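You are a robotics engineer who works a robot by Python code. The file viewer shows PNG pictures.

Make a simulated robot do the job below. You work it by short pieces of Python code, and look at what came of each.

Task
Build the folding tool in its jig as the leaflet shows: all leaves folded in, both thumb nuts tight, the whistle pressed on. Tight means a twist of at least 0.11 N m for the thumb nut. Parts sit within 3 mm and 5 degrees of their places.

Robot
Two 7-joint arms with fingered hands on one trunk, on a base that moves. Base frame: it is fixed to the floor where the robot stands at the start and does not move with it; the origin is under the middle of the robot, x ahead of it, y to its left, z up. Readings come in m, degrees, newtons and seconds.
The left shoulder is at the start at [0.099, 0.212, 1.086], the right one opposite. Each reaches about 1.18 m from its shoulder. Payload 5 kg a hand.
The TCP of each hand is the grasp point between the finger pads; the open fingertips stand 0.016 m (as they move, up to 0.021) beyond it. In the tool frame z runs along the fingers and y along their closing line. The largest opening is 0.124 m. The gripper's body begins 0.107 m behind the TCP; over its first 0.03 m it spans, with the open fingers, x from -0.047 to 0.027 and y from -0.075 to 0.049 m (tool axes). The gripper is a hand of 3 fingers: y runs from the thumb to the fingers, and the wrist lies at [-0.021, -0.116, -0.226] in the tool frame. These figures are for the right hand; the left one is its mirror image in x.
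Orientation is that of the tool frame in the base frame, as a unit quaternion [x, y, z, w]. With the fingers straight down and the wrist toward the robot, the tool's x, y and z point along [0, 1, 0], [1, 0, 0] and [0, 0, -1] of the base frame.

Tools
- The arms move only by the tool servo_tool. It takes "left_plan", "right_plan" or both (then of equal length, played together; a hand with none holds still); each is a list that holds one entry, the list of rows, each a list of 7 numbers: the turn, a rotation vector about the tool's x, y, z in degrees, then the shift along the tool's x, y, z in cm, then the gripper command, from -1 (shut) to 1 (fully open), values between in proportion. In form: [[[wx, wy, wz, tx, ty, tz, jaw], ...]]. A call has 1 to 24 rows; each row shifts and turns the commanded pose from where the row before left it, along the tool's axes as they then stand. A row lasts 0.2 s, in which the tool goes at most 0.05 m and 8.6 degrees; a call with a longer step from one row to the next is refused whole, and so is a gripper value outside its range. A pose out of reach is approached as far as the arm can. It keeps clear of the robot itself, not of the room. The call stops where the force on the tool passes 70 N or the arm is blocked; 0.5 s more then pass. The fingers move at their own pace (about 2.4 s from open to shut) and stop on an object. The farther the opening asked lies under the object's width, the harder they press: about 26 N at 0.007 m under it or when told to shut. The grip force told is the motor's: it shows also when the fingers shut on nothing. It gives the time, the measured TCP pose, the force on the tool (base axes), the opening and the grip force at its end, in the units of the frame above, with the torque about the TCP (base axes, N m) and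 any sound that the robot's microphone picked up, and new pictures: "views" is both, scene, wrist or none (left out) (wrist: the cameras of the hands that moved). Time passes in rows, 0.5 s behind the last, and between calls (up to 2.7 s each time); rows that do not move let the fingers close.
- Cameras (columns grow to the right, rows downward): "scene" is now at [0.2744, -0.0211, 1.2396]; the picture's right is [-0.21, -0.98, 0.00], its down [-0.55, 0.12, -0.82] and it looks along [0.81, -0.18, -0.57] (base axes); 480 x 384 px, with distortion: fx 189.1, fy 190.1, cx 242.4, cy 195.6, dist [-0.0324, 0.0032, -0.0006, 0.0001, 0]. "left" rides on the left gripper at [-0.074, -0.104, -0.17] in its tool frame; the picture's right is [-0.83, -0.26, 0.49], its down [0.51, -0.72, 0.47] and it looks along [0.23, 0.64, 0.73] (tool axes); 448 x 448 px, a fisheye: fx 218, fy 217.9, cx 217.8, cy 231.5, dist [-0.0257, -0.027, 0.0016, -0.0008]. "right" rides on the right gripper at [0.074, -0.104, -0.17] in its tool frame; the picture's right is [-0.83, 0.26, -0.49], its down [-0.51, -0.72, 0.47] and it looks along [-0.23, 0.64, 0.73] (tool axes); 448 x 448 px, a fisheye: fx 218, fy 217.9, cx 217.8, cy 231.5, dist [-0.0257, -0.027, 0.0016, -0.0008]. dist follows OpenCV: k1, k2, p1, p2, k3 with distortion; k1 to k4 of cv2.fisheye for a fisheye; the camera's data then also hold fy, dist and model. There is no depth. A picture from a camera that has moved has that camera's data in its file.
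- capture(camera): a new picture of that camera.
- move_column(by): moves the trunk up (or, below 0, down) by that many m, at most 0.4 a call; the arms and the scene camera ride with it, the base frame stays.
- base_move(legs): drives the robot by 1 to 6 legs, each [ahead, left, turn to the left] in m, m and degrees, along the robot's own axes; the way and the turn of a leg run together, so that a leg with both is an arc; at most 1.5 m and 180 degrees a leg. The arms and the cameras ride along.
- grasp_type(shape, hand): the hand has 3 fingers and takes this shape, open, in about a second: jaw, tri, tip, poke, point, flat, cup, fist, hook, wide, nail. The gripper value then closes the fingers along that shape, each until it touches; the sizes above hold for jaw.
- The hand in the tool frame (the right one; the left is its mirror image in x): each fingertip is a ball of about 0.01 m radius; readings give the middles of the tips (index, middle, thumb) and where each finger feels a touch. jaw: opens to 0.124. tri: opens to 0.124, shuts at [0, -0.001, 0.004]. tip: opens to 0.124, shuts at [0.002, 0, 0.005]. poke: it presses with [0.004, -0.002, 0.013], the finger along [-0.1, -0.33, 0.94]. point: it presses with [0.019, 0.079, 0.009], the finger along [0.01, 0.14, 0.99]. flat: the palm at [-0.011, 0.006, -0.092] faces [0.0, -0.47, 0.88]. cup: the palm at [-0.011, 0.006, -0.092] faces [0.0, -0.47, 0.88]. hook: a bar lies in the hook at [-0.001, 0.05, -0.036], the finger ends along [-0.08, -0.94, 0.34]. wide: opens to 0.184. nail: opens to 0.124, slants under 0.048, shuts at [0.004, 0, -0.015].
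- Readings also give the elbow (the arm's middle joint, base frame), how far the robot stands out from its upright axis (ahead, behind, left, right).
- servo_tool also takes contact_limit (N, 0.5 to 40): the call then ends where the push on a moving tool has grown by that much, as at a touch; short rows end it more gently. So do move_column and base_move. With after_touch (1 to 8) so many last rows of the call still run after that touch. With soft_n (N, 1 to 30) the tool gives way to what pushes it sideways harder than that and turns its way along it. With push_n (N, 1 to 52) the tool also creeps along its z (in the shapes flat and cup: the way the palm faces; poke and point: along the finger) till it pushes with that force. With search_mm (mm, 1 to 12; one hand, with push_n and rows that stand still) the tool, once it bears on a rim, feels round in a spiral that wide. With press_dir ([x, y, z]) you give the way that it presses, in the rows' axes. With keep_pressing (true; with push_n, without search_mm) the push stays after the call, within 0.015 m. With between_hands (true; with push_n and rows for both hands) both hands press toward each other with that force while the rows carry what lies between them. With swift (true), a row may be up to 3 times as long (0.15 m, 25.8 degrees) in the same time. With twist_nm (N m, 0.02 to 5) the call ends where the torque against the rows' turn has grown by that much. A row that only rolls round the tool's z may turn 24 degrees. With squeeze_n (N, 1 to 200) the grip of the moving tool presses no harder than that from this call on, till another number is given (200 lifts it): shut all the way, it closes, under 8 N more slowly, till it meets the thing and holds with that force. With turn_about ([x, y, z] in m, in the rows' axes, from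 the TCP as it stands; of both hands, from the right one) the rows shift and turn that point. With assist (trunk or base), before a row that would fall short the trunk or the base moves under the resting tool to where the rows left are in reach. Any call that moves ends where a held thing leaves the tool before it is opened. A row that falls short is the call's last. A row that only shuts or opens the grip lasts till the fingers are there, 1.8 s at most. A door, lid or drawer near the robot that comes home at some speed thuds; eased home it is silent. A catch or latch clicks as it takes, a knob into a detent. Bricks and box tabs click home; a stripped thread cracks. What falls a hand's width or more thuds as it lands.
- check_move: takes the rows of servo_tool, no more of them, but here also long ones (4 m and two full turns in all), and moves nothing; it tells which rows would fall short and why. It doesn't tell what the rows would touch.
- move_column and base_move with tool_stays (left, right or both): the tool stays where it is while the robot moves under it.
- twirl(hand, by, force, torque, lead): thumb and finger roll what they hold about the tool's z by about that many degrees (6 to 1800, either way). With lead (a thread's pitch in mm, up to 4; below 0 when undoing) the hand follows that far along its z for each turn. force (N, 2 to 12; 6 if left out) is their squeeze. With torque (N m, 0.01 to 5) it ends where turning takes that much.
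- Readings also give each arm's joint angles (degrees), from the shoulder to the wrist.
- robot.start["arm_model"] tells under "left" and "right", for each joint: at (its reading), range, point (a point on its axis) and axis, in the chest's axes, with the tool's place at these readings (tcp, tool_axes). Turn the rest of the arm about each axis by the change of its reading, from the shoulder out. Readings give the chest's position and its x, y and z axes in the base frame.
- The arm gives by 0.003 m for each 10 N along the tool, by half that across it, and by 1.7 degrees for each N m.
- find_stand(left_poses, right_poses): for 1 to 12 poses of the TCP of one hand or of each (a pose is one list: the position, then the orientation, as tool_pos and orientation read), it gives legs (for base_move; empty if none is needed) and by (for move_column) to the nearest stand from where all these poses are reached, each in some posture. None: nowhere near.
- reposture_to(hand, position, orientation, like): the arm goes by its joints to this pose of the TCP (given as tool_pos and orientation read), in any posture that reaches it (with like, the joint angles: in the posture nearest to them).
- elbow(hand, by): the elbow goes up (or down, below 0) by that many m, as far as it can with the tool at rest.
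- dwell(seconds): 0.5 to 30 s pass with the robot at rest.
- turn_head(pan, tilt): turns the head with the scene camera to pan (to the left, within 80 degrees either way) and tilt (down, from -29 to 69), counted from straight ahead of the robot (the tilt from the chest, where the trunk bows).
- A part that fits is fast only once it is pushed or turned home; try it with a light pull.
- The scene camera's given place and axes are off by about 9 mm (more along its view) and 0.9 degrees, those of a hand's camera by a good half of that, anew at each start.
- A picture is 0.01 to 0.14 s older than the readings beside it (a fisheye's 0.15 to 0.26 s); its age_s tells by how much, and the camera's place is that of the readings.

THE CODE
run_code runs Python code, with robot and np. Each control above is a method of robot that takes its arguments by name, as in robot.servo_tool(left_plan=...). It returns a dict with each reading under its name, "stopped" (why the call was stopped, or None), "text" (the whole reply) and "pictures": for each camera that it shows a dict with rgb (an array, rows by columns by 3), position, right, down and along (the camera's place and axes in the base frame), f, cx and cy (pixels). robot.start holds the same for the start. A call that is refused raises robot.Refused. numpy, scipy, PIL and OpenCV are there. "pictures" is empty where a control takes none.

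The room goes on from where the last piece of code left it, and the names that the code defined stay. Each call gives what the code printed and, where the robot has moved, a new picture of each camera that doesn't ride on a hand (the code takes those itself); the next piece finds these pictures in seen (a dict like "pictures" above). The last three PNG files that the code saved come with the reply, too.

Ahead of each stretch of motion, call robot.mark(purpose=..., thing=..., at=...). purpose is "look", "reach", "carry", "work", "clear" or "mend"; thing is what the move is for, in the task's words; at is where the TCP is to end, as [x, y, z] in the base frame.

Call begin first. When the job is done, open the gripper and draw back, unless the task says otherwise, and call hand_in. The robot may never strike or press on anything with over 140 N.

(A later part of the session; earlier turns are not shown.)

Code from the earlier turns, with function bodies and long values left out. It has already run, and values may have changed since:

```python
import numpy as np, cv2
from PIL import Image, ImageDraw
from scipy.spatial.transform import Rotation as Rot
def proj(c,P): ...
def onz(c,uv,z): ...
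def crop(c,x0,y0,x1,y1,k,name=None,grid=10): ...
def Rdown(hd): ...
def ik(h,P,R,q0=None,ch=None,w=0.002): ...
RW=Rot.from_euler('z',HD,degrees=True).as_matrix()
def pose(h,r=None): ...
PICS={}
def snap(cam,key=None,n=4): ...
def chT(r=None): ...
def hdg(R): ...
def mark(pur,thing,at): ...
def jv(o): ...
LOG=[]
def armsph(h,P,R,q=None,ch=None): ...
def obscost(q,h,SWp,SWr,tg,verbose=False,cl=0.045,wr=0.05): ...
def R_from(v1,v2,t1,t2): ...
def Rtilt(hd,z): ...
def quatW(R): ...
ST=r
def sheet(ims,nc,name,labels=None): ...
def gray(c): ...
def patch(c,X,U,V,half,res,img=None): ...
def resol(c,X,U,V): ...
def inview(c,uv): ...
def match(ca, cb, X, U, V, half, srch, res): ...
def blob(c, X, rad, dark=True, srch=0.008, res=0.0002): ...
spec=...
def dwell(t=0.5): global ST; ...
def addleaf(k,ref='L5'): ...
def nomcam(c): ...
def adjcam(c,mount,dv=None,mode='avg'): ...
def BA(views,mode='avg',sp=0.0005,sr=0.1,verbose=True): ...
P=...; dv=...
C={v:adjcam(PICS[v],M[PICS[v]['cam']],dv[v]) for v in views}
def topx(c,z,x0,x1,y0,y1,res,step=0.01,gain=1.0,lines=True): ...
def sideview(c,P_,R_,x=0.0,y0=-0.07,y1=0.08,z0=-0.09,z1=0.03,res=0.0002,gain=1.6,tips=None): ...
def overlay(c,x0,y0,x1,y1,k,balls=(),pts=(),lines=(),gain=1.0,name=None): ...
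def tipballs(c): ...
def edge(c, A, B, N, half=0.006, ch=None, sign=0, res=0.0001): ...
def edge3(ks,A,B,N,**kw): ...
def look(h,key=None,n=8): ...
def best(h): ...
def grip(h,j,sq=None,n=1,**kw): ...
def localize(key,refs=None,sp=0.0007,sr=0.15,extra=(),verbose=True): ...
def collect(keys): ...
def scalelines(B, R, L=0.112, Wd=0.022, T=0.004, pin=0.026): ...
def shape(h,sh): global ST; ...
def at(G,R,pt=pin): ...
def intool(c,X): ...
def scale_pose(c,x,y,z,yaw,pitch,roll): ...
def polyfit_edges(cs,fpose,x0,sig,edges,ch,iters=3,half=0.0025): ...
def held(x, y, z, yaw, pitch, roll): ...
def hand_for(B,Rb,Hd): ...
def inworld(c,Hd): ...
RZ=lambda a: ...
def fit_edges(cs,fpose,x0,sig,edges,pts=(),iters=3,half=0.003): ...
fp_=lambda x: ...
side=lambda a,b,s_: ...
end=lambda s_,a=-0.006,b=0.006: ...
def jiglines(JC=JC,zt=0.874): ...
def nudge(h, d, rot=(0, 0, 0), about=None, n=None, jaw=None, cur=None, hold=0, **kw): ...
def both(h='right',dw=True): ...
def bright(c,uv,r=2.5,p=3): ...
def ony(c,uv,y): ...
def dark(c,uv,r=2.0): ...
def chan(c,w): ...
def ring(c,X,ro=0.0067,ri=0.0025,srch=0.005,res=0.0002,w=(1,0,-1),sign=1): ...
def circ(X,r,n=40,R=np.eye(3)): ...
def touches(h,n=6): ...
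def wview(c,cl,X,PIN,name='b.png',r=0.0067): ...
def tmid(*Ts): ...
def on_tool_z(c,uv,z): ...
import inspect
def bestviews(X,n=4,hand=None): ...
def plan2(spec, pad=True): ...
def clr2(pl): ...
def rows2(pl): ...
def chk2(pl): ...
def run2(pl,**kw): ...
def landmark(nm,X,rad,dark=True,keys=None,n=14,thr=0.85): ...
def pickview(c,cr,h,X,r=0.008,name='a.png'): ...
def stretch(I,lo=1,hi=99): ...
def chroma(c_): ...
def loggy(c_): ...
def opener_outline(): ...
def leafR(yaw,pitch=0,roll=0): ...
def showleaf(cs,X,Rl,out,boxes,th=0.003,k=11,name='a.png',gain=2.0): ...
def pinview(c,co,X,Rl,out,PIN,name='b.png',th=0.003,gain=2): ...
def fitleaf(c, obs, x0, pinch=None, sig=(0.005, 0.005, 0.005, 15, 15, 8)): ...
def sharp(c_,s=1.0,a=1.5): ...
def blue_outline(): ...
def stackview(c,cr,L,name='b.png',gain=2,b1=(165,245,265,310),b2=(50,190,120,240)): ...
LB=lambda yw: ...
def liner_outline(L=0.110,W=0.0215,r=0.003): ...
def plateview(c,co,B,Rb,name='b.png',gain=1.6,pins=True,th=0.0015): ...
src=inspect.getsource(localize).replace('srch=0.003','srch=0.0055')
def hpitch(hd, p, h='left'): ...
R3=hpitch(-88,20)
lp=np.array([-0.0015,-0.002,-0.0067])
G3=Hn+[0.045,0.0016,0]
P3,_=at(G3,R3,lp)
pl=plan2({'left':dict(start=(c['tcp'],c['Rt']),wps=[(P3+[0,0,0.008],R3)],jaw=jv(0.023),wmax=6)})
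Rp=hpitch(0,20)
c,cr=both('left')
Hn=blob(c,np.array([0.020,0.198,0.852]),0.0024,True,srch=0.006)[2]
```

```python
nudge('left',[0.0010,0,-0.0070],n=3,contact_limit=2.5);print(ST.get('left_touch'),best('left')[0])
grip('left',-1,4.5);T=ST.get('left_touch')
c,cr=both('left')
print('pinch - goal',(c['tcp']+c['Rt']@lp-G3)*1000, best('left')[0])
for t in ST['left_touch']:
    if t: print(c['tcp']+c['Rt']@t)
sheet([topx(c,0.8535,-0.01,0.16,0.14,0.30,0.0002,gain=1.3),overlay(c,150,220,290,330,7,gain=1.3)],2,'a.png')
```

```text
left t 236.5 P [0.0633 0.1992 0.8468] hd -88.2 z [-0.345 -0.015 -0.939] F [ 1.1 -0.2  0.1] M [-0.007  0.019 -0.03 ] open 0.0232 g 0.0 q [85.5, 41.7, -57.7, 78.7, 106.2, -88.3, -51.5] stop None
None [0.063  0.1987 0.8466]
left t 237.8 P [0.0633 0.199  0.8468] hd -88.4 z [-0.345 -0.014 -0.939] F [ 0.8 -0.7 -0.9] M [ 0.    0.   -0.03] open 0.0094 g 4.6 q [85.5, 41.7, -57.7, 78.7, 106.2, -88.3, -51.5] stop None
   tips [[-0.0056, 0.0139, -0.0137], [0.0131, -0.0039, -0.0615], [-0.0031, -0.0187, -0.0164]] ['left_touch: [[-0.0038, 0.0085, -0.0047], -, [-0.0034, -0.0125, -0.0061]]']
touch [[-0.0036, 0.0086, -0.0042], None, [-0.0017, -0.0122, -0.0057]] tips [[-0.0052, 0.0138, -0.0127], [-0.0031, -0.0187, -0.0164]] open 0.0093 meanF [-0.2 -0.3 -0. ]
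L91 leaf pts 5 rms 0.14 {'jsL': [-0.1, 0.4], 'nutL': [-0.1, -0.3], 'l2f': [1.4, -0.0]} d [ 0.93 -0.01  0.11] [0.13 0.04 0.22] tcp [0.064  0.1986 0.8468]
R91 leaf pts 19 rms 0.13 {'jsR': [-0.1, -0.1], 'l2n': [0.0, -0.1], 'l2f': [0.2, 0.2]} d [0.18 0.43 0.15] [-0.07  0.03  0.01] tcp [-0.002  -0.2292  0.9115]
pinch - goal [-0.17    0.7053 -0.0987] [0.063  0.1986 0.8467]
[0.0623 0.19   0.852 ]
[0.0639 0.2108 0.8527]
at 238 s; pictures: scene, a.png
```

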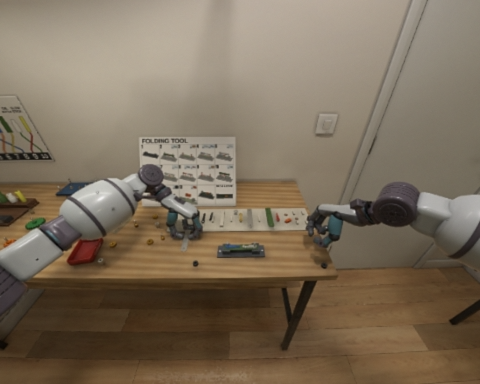

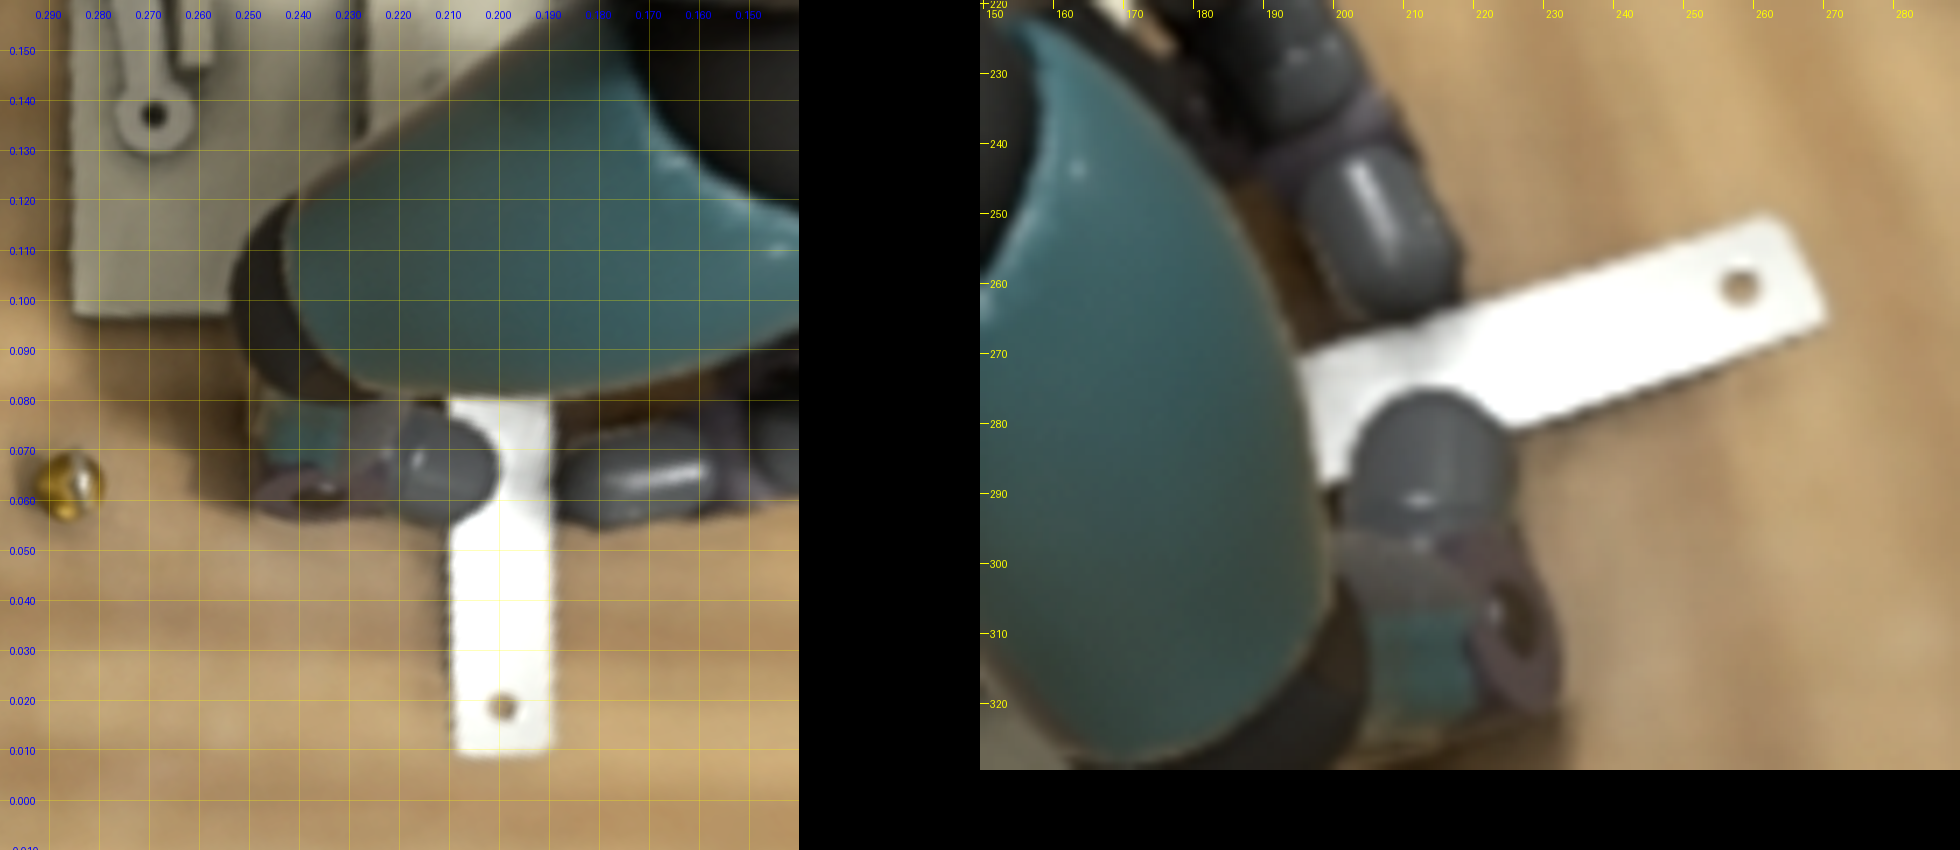

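```python
mark('carry','steel liner',[0.005,0.0,0.88])
nudge('left',[0,0,0.008],n=5);print(ST.get('left_touch'))
c,cr=both('left')
sheet([topx(c,c['tcp'][2]+0.006,-0.01,0.16,0.14,0.30,0.0002,gain=1.3),overlay(c,150,220,290,330,7,gain=1.3)],2,'a.png')
```

```text
left t 239.5 P [0.0633 0.1998 0.856 ] hd -88.4 z [-0.345 -0.014 -0.939] F [ 0.3  0.6 -0.4] M [0.   0.   0.03] open 0.0093 g 3.7 q [85.8, 41.8, -57.5, 79.1, 106.4, -88.6, -50.9] stop None
[[-0.0049, 0.0071, -0.0061], None, [-0.003, -0.0122, -0.0062]]
touch [[-0.0041, 0.0083, -0.0056], None, [-0.0034, -0.0121, -0.0064]] tips [[-0.0052, 0.0138, -0.0127], [-0.0031, -0.0187, -0.0164]] open 0.0093 meanF [ 0.1 -0.1 -0.2]
L92 leaf pts 4 rms 0.06 {'jsL': [-0.1, 0.4], 'nutL': [-0.0, -0.3]} d [ 1.5  -0.7  -0.03] [ 0.13 -0.    0.21] tcp [0.0643 0.199  0.8548]
R92 leaf pts 19 rms 0.13 {'jsR': [-0.1, -0.1], 'l2n': [0.1, -0.1], 'l2f': [0.2, 0.2]} d [0.21 0.42 0.14] [-0.07  0.03  0.01] tcp [-0.002  -0.2292  0.9115]
at 240 s; pictures: scene, a.png
```

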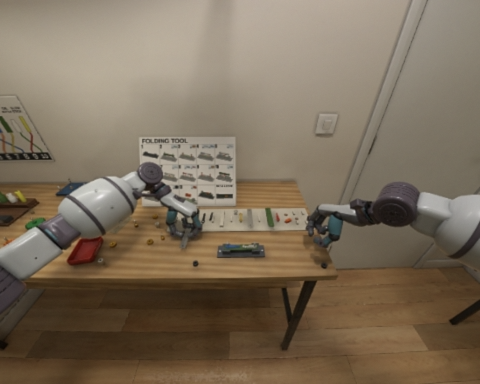

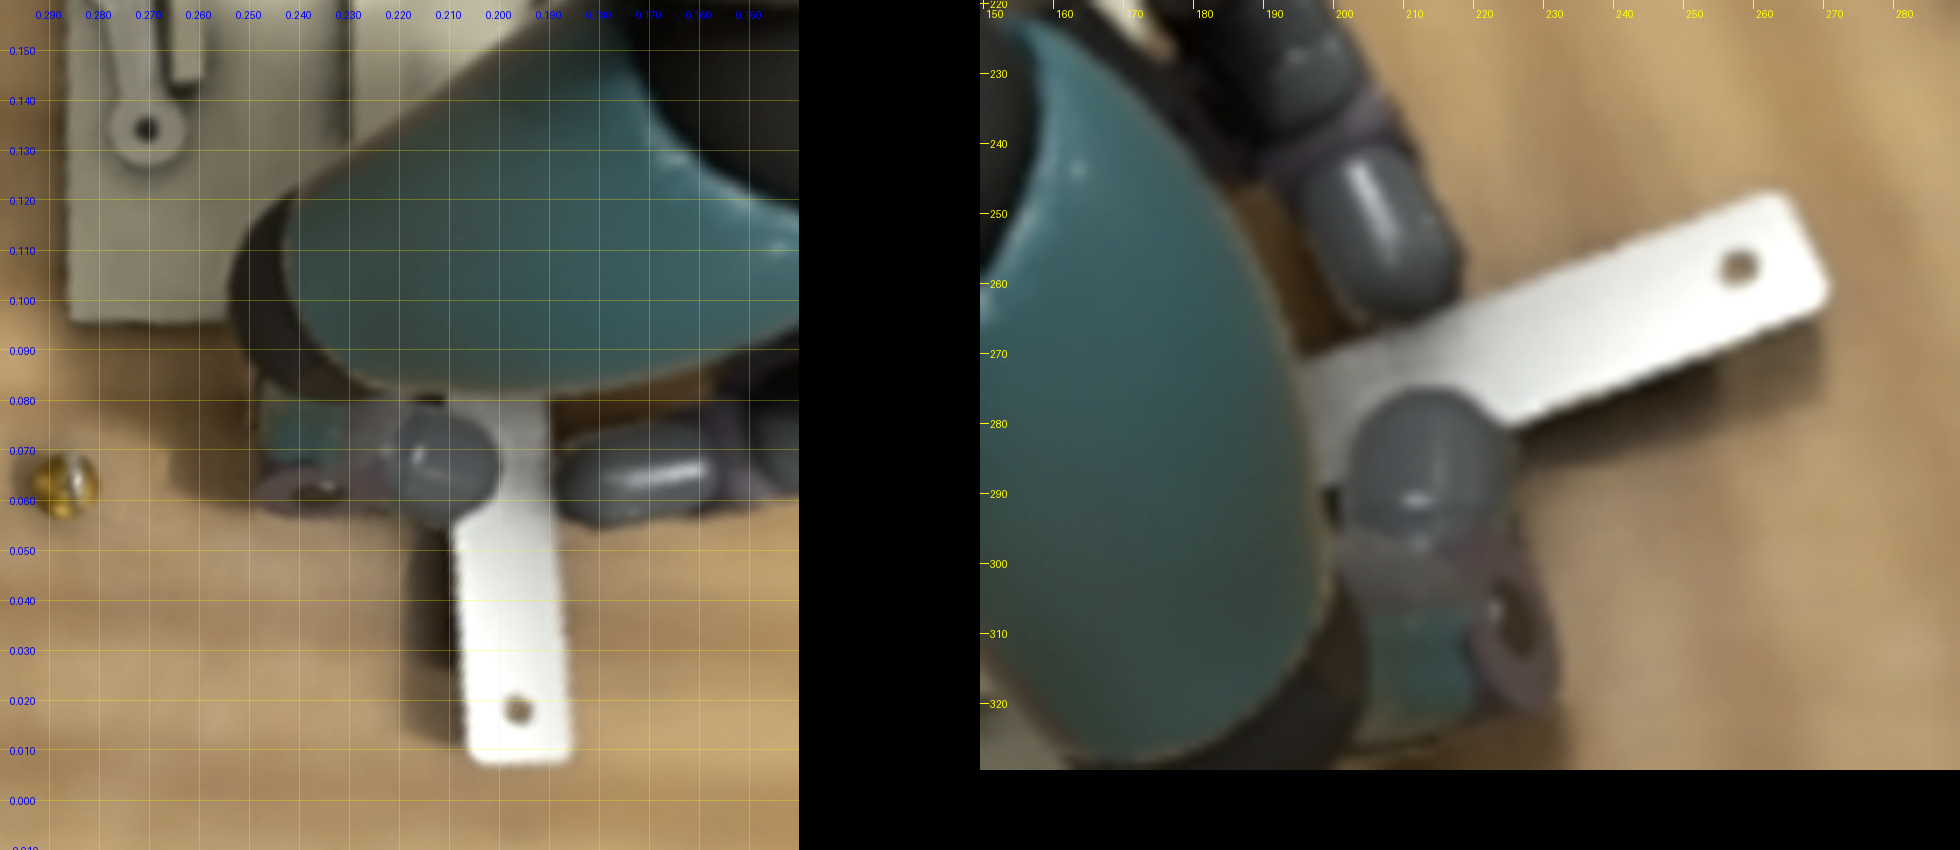

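```python
def holepx(c,X,rad=0.0024,srch=0.008):
    b=blob(c,np.array(X),rad,True,srch=srch);return b[0],b[1]
h0=holepx(c,[0.018,0.196,0.861]);dwell(2.0);print(ST.get('left_touch'),ST['left_opening'],ST['left_gripper_force'])
c,cr=both('left',dw=False)
h1=holepx(c,[0.018,0.196,0.861]);print(h0,h1)
sheet([topx(c,c['tcp'][2]+0.006,-0.01,0.16,0.14,0.30,0.0002,gain=1.3),overlay(c,150,220,290,330,7,gain=1.3)],2,'a.png')
```

```text
[[-0.0051, 0.0084, -0.0061], None, [-0.0031, -0.0118, -0.0065]] 0.0093 4.3
touch [[-0.0051, 0.0084, -0.0061], None, [-0.0031, -0.0118, -0.0065]] tips [[-0.0052, 0.0138, -0.0127], [-0.0031, -0.0187, -0.0164]] open 0.0093 meanF [-0.   0.  -0.1]
L93 leaf pts 4 rms 0.06 {'jsL': [-0.1, 0.4], 'nutL': [-0.0, -0.3]} d [ 1.5  -0.75 -0.05] [0.14 0.   0.21] tcp [0.0643 0.1989 0.8548]
R93 leaf pts 19 rms 0.13 {'jsR': [-0.1, -0.1], 'l2n': [0.0, -0.2], 'l2f': [0.2, 0.2]} d [0.23 0.47 0.19] [-0.07  0.04  0.01] tcp [-0.0019 -0.2291  0.9115]
(array([257.9689, 257.5973]), np.float32(0.9672914)) (array([257.9643, 257.5997]), np.float32(0.9671067))
at 242 s; pictures: scene, a.png
```

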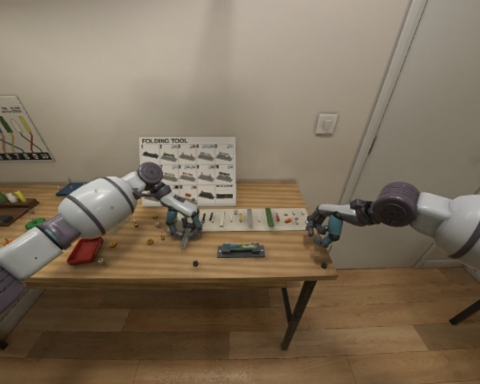

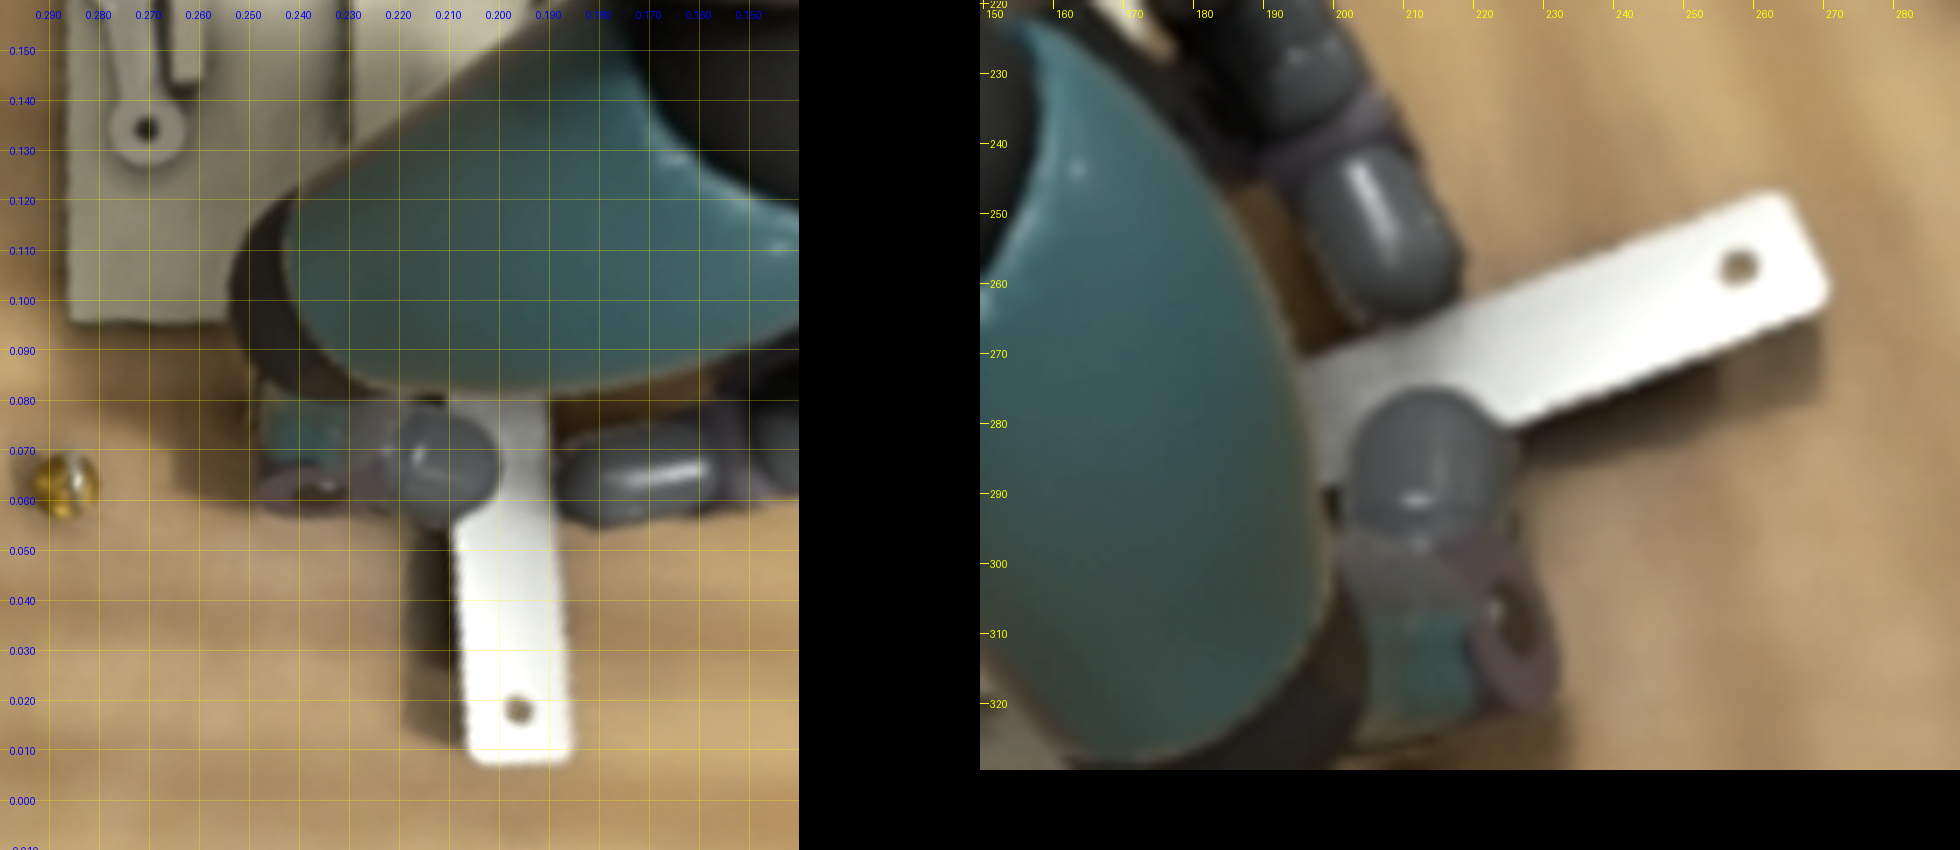

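```python
nudge('left',[-0.003,0,0.009],n=5);print(ST.get('left_touch'))
c,cr=both('left')
print(holepx(c,[0.015,0.196,0.870],srch=0.012))
sheet([topx(c,c['tcp'][2]+0.006,-0.01,0.16,0.14,0.30,0.0002,gain=1.3),overlay(c,150,220,290,330,7,gain=1.3)],2,'a.png')
s=snap('scene',n=8);sheet([crop(s,160,215,220,265,14),crop(cr,25,125,100,195,11)],2,'b.png')
```

```text
left t 243.7 P [0.0601 0.1995 0.8629] hd -88.4 z [-0.345 -0.014 -0.939] F [ 0.3  0.4 -0.3] M [-0.026  0.011  0.02 ] open 0.0001 g 0.1 q [86.8, 42.5, -58.3, 80.1, 107.4, -88.4, -50.2] stop stopped in row 5 (left hand): the held thing left the tool; the commanded pose is now the measured one
None
touch None tips [[-0.0071, 0.0062, -0.0148], [-0.0025, -0.0102, -0.0173]] open 0.0001 meanF [-0.1 -0.   0. ]
L94 leaf pts 3 rms 0.07 {'jsL': [-0.2, 0.4], 'nutL': [0.0, -0.3]} d [ 1.09 -0.64  0.4 ] [ 0.08 -0.    0.27] tcp [0.0615 0.198  0.8633]
R94 leaf pts 19 rms 0.13 {'jsR': [-0.1, -0.1], 'l2n': [0.1, -0.1], 'l2f': [0.3, 0.2]} d [0.24 0.42 0.18] [-0.07  0.03  0.01] tcp [-0.002  -0.2292  0.9115]
(array([255.8168, 261.4442]), np.float32(0.98530746))
at 244 s; pictures: scene, a.png, b.png
```

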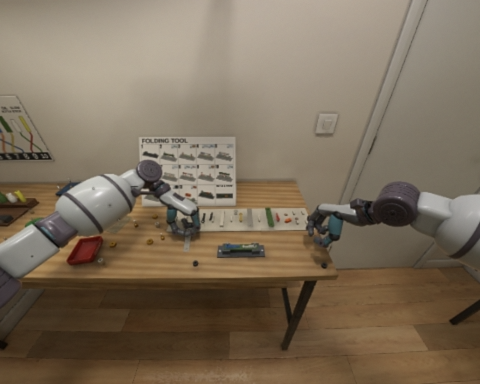

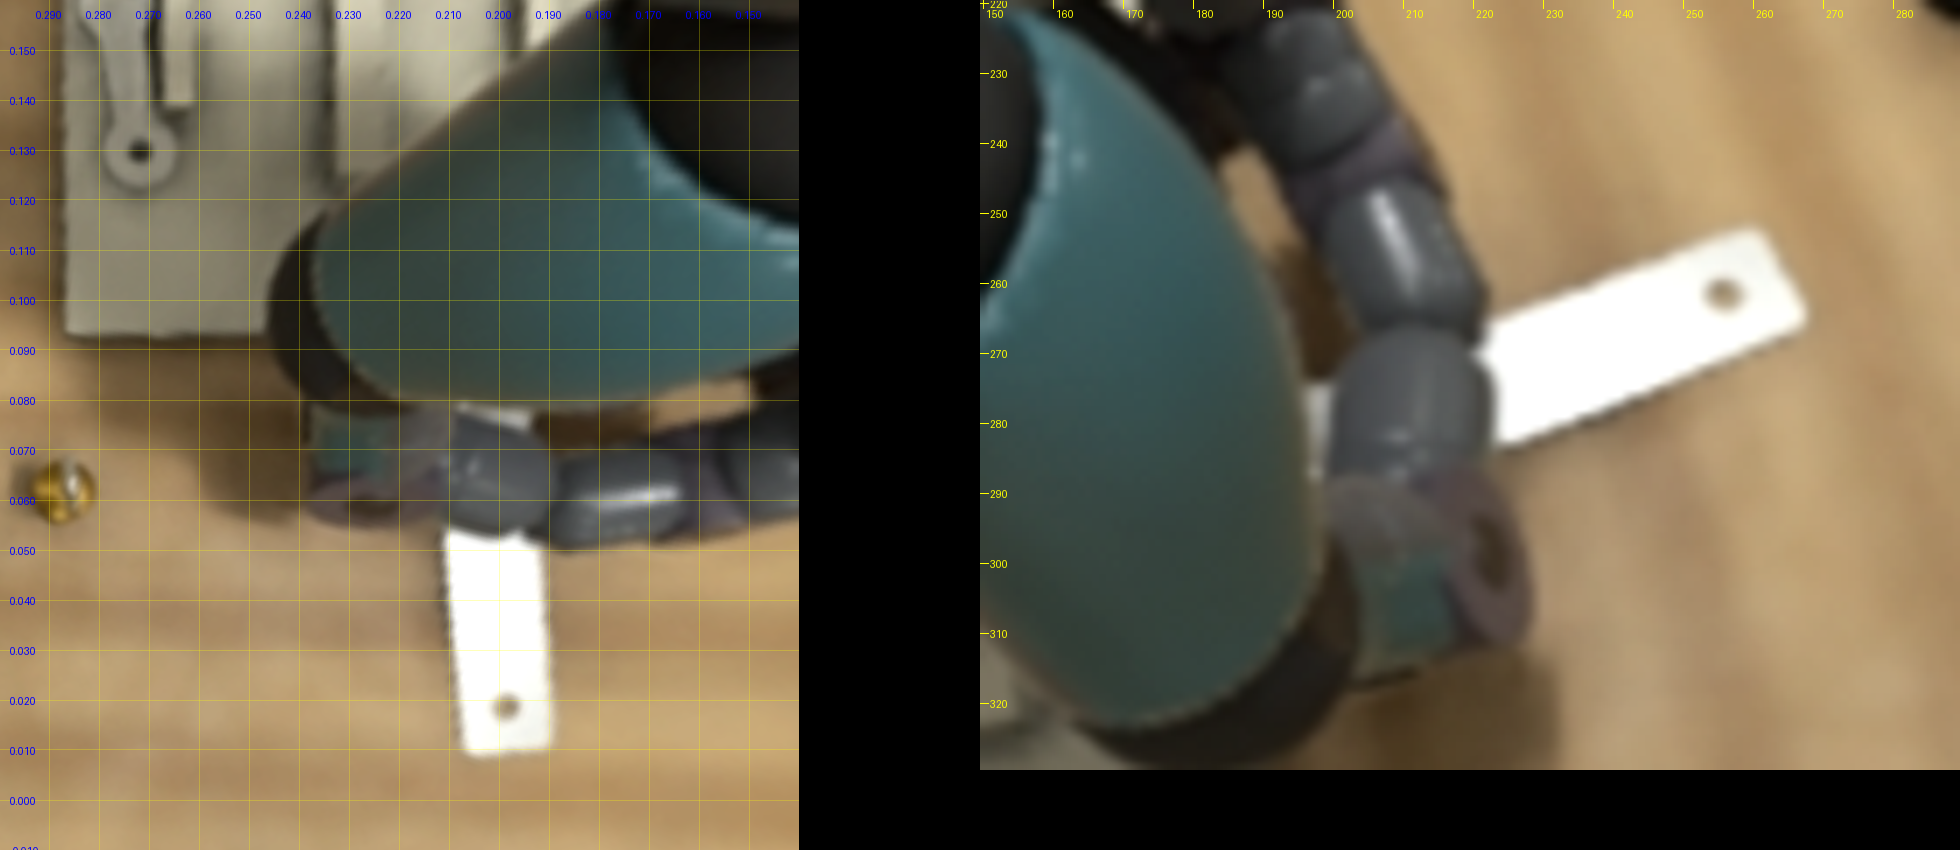

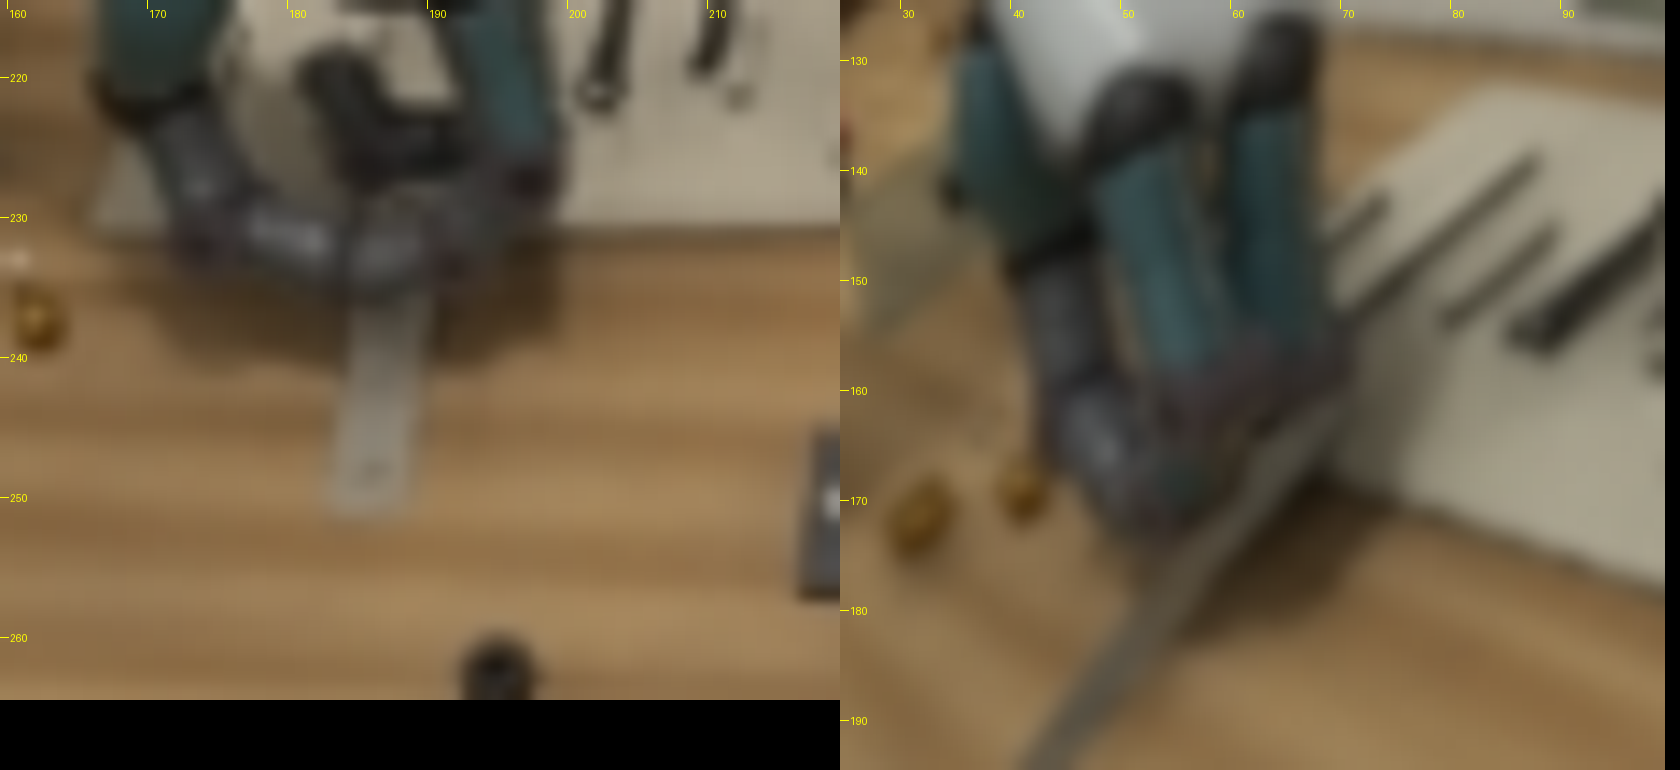

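```python
for i,(kw,r) in enumerate(LOG[:16]):
    P_,R_=pose('right',r)
    print(i,r['t'],[k for k in kw],kw.get('squeeze_n'),P_,round(hdg(R_)),R_[:,2].round(2),r['right_shape'],r['right_opening'],r['right_gripper_force'],(np.array(r['right_contact_force'])@RW).round(1),r.get('right_touch'),r['right_fingertips'],(r['stopped'] or '')[:30])
print([(k,PICS[k]['tips'].round(3).tolist()) for k in ('R4','R5','R6','R7','R8','R9','R10','R11','R12')])
```

```text
0 6.9 ['left_plan'] None [-0.032  -0.3191  1.1476] 0 [-0.  0. -1.] jaw 0.1237 0.1 [-0.  -0.2  1.5] None [[0.0085, 0.0709, 0.0039], [-0.0157, 0.0717, 0.0047], [0.0008, -0.0724, 0.0018]] 
1 8.7 ['left_plan'] None [-0.0309 -0.318   1.1474] 0 [ 0.  0. -1.] jaw 0.1237 0.0 [-1.4  0.1  0.6] None [[0.0085, 0.0709, 0.0039], [-0.0157, 0.0717, 0.0047], [0.0008, -0.0724, 0.0018]] 
2 13.5 ['left_plan'] None [-0.0312 -0.3186  1.1472] 0 [ 0.  0. -1.] jaw 0.1237 0.0 [ 0.5  0.6 -0.6] None [[0.0085, 0.0709, 0.0039], [-0.0157, 0.0717, 0.0047], [0.0008, -0.0724, 0.0018]] 
3 15.1 ['left_plan'] None [-0.0311 -0.3196  1.1484] 0 [ 0.  0. -1.] jaw 0.1237 0.1 [ 0.6 -0.7  0.1] None [[0.0085, 0.0709, 0.0039], [-0.0157, 0.0717, 0.0047], [0.0008, -0.0724, 0.0018]] 
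4 22.4 ['right_plan'] None [ 0.1098 -0.0304  0.9242] 65 [-0.  0. -1.] jaw 0.0349 3.0 [-0.1 -0.3  0.5] None [[0.0083, 0.0236, 0.0051], [-0.0149, 0.0261, 0.0044], [0.0006, -0.0267, 0.0024]] 
5 24.0 ['right_plan'] None [0.155  0.0729 0.9164] 90 [ 0.  0. -1.] jaw 0.0326 0.0 [ 0.1 -0.1  0.1] None [[0.0082, 0.0255, 0.005], [-0.0151, 0.026, 0.0048], [0.0004, -0.0262, 0.0038]] 
6 26.0 ['right_plan'] None [0.1556 0.074  0.885 ] 91 [ 0.01 -0.01 -1.  ] jaw 0.0283 0.1 [0.6 0.3 0.4] None [[0.0084, 0.024, 0.005], [-0.015, 0.0247, 0.0051], [0.0, -0.0249, 0.0037]] 
7 28.5 ['right_plan', 'contact_limit'] None [0.1534 0.0752 0.8725] 91 [-0.01  0.   -1.  ] jaw 0.0259 0.0 [-0.5 -0.5 -0.3] [None, None, [0.0037, -0.0342, 0.0095]] [[0.0084, 0.024, 0.005], [-0.015, 0.0247, 0.0051], [0.0, -0.0243, 0.0044]] stopped in row 6 (right hand):
8 30.2 ['right_plan', 'squeeze_n'] 12 [0.1535 0.0748 0.8723] 91 [-0.01  0.   -1.  ] jaw 0.0177 12.1 [ 0.4 -0.2  0.1] [[0.009, 0.0109, 0.0052], [-0.0153, 0.0096, 0.0049], [-0.0001, -0.0123, 0.005]] [[0.0091, 0.0187, 0.0047], [-0.0154, 0.0179, 0.0048], [-0.0002, -0.0197, 0.0029]] 
9 31.7 ['right_plan'] None [0.1538 0.0753 0.8892] 91 [-0.01  0.01 -1.  ] jaw 0.0022 0.2 [ 0.4 -0.5  0. ] None [[0.0092, 0.0121, 0.0056], [-0.015, 0.0109, 0.0051], [0.0005, -0.0133, 0.0042]] stopped in row 3 (right hand):
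10 35.6 ['right_plan'] None [0.1086 0.027  0.9219] 0 [ 0.    0.49 -0.87] jaw 0.0001 12.4 [-0.4  0.2 -0.3] None [[0.0076, 0.0074, 0.0055], [-0.016, 0.0049, 0.0034], [-0.0008, -0.0054, 0.0032]] 
11 39.2 ['right_plan'] None [0.1104 0.0396 0.9044] 0 [ 0.    0.5  -0.87] tip 0.018 0.0 [-0.1 -0.5 -0.4] None [[0.0012, 0.0193, 0.0056], [-0.0134, -0.0049, -0.0572], [-0.0006, -0.0198, 0.0034]] 
12 41.5 ['right_plan', 'contact_limit'] None [0.1082 0.0535 0.884 ] 0 [-0.    0.49 -0.87] tip 0.0182 0.0 [ 0.  -0.6 -0.1] None [[0.0012, 0.0193, 0.0056], [-0.0134, -0.0049, -0.0572], [-0.0006, -0.0198, 0.0034]] 
13 44.0 ['right_plan', 'squeeze_n'] 6 [0.109  0.0505 0.885 ] 0 [ 0.    0.49 -0.87] tip 0.0001 3.1 [ 0.9 -0.1  2.3] [[0.0008, -0.0017, 0.0059], None, [-0.0004, -0.0059, 0.0057]] [[0.0047, 0.004, 0.005], [-0.0135, -0.0041, -0.0635], [-0.0004, -0.0154, 0.0041]] 
14 47.0 ['right_plan'] None [0.109  0.0565 0.9033] 0 [ 0.  0. -1.] tip 0.0001 5.7 [-0.2  0.5  0.6] None [[0.0039, 0.0046, 0.0047], [-0.0131, -0.0037, -0.0616], [0.0, -0.0105, 0.0038]] 
15 53.0 ['right_plan'] None [0.1094 0.0575 0.9051] 0 [ 0.  0. -1.] nail 0.0397 0.0 [ 0.   0.  -0.6] None [[0.0042, 0.03, -0.0138], [-0.0125, -0.0042, -0.0569], [0.002, -0.0307, -0.0162]] 
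[('R4', [[0.008, 0.026, 0.005], [-0.015, 0.026, 0.005], [0.0, -0.026, 0.004]]), ('R5', [[0.008, 0.026, 0.005], [-0.015, 0.026, 0.005], [0.0, -0.026, 0.004]]), ('R6', [[0.008, 0.024, 0.005], [-0.015, 0.025, 0.005], [0.0, -0.025, 0.004]]), ('R7', [[0.008, 0.024, 0.005], [-0.015, 0.025, 0.005], [0.0, -0.024, 0.004]]), ('R8', [[0.009, 0.019, 0.005], [-0.015, 0.016, 0.005], [-0.0, -0.02, 0.003]]), ('R9', [[0.009, 0.006, 0.004], [-0.016, 0.006, 0.004], [0.0, -0.006, 0.002]]), ('R10', [[0.001, 0.019, 0.006], [-0.013, -0.005, -0.057], [-0.001, -0.02, 0.003]]), ('R11', [[0.001, 0.019, 0.006], [-0.013, -0.005, -0.057], [-0.001, -0.02, 0.003]]), ('R12', [[0.004, 0.005, 0.005], [-0.014, -0.004, -0.066], [-0.0, -0.015, 0.004]])]
at 244 s; pictures: none, as the robot has not moved
```

```python
print([k for k in PICS][:40])
for k in PICS:
    if k[0]=='L' and len(k)<=3 and int(k[1:] or 0)<16: print(k,PICS[k]['position'].round(3),PICS[k].get('t'))
ims=[]
for kr,kl in(('R5','L8'),('R6','L8'),('R7','L9'),('R8','L10'),('R9','L11'),('R10','L12')):
    cc=C[kr];ims.append(sideview(C[kl],cc['tcp'],cc['Rt'],x=0.004,y0=-0.06,y1=0.06,z0=-0.08,z1=0.025,res=0.0002,gain=2,tips=cc['tips']))
sheet(ims,3,'a.png')
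```

```text
['L1', 'R1', 'S1', 'L0', 'R0', 'S0', 'L2', 'L3', 'L4', 'L5', 'L6', 'R2', 'R3', 'R4', 'L7', 'R5', 'L8', 'R6', 'L9', 'R7', 'R8', 'L10', 'R9', 'L11', 'R10', 'L12', 'R11', 'L13', 'R12', 'L14', 'R13', 'L15', 'Rn40', 'Ln40', 'Rn20', 'Ln20', 'R14', 'L16', 'R15', 'L17']
L1 [-0.068  0.237  1.325] None
L0 [-0.128  0.183  1.324] None
L2 [0.127 0.288 1.092] None
L3 [0.176 0.094 1.109] None
L4 [0.174 0.094 1.107] None
L5 [0.021 0.164 1.138] None
L6 [-0.083  0.25   1.11 ] None
L7 [-0.081  0.248  1.111] None
L8 [-0.081  0.249  1.111] None
L9 [-0.081  0.248  1.111] None
L10 [-0.081  0.248  1.111] None
L11 [-0.081  0.248  1.111] None
L12 [-0.081  0.248  1.111] None
L13 [-0.081  0.248  1.111] None
L14 [-0.081  0.248  1.111] None
L15 [-0.081  0.249  1.111] None
at 244 s; pictures: a.png
```

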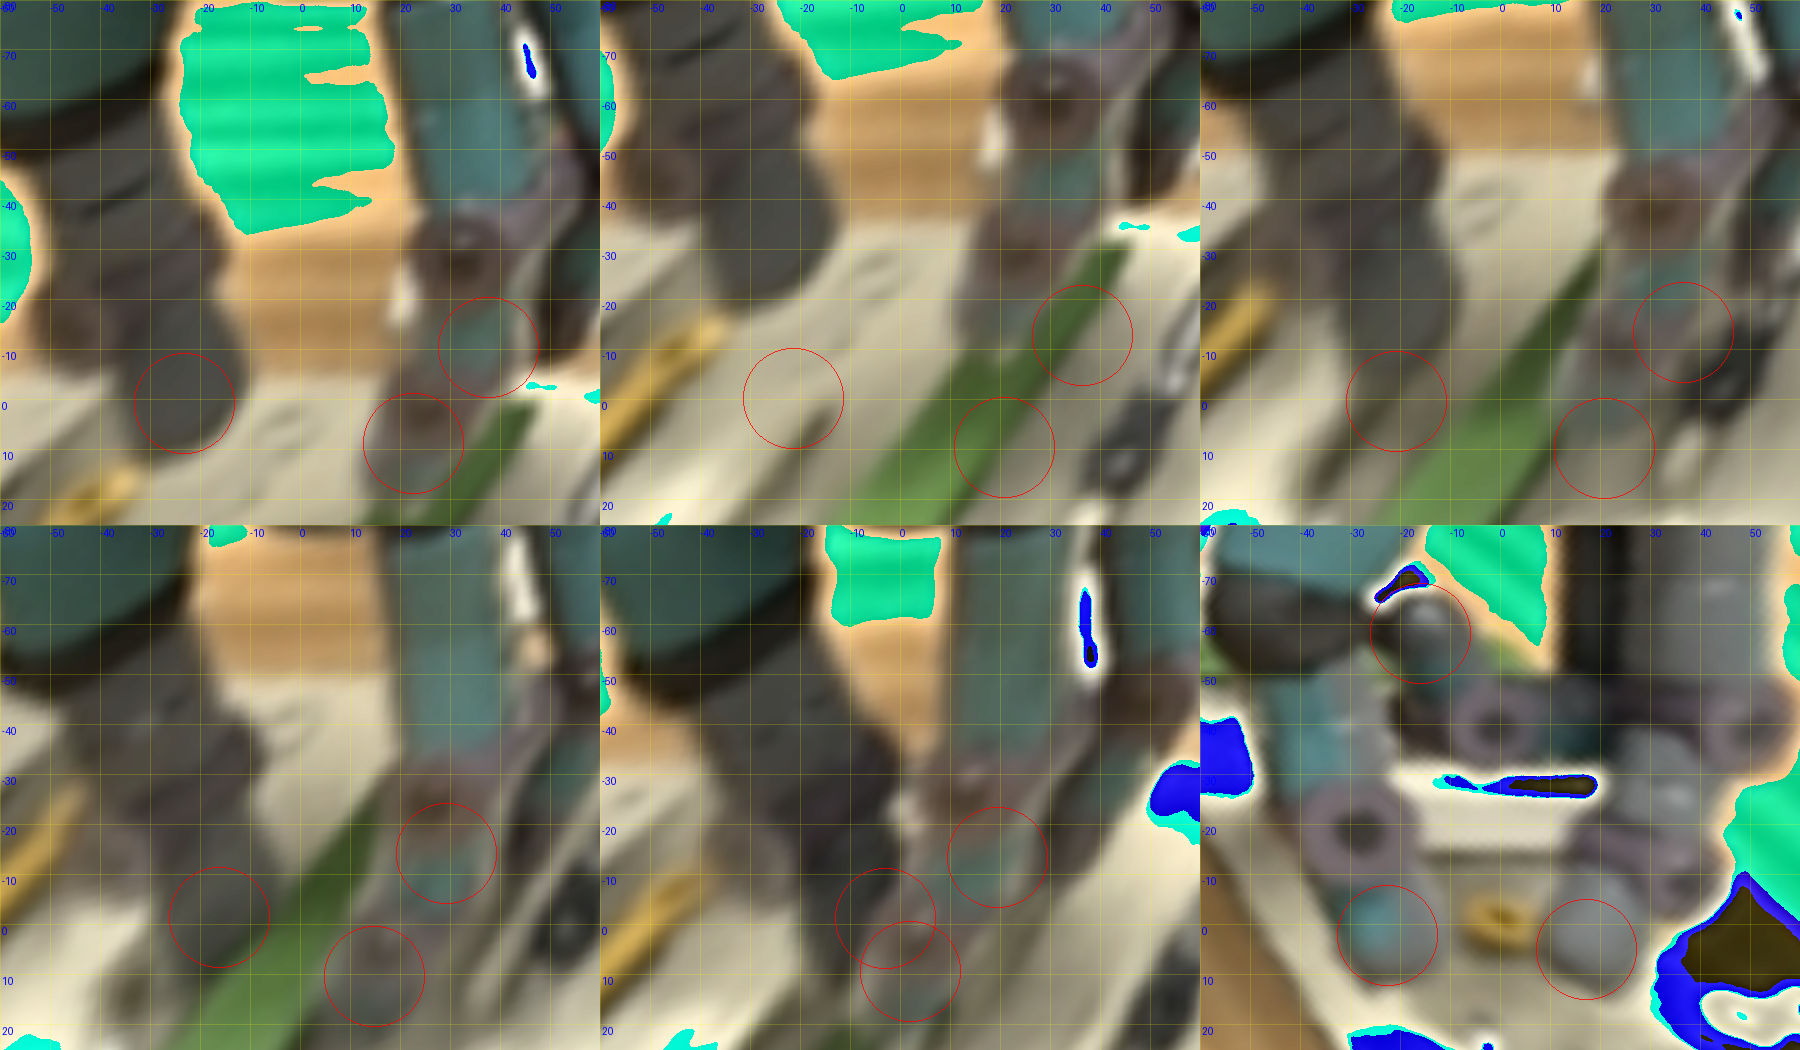

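```python
sheet([topx(C[k],0.8497,-0.14,0.13,0.10,0.40,0.0004,gain=1.4,step=0.02) for k in('L94','L87','L82','R57')],2,'a.png')
for y0,y1 in((0.17,0.22),(0.22,0.27),(-0.16,-0.10)):
    for k in('L94','L87','L85','L82','L67','L61','R57','R91','L57'):
        e=edge(C[k],[-0.095,y0,0.8497],[-0.095,y1,0.8497],[1,0,0],half=0.012)
        if e: print(y0,k,round(-0.095+e[0],4),round(e[1],1),C[k]['position'].round(2))
Hn=onz(c,(255.8,261.44),0.852);print(Hn)
```

```text
0.17 L94 -0.0907 3.0 [0.05 0.3  1.05]
0.17 L87 -0.1033 11.3 [-0.05  0.3   1.02]
0.17 L85 -0.09 3.2 [0.03 0.3  1.03]
0.17 L82 -0.0913 13.0 [0.09 0.33 1.04]
0.17 R91 -0.0894 5.2 [-0.08 -0.24  1.11]
0.17 L57 -0.0905 17.9 [-0.08  0.25  1.11]
0.22 L94 -0.0915 19.8 [0.05 0.3  1.05]
0.22 L87 -0.0899 11.5 [-0.05  0.3   1.02]
0.22 L85 -0.0914 20.3 [0.03 0.3  1.03]
0.22 L82 -0.0917 13.7 [0.09 0.33 1.04]
0.22 R91 -0.0896 5.0 [-0.08 -0.24  1.11]
0.22 L57 -0.0904 15.6 [-0.08  0.25  1.11]
-0.16 L94 -0.089 10.6 [0.05 0.3  1.05]
-0.16 L87 -0.0885 12.9 [-0.05  0.3   1.02]
-0.16 L85 -0.0884 10.9 [0.03 0.3  1.03]
-0.16 L82 -0.0891 8.6 [0.09 0.33 1.04]
-0.16 L67 -0.0891 4.8 [-0.01  0.01  1.03]
-0.16 L61 -0.0878 4.0 [0.09 0.04 1.06]
-0.16 R57 -0.0899 8.7 [-0.09  0.12  1.04]
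-0.16 R91 -0.0892 9.3 [-0.08 -0.24  1.11]
-0.16 L57 -0.0897 4.0 [-0.08  0.25  1.11]
[0.0157 0.1886 0.852 ]
at 244 s; pictures: a.png
```

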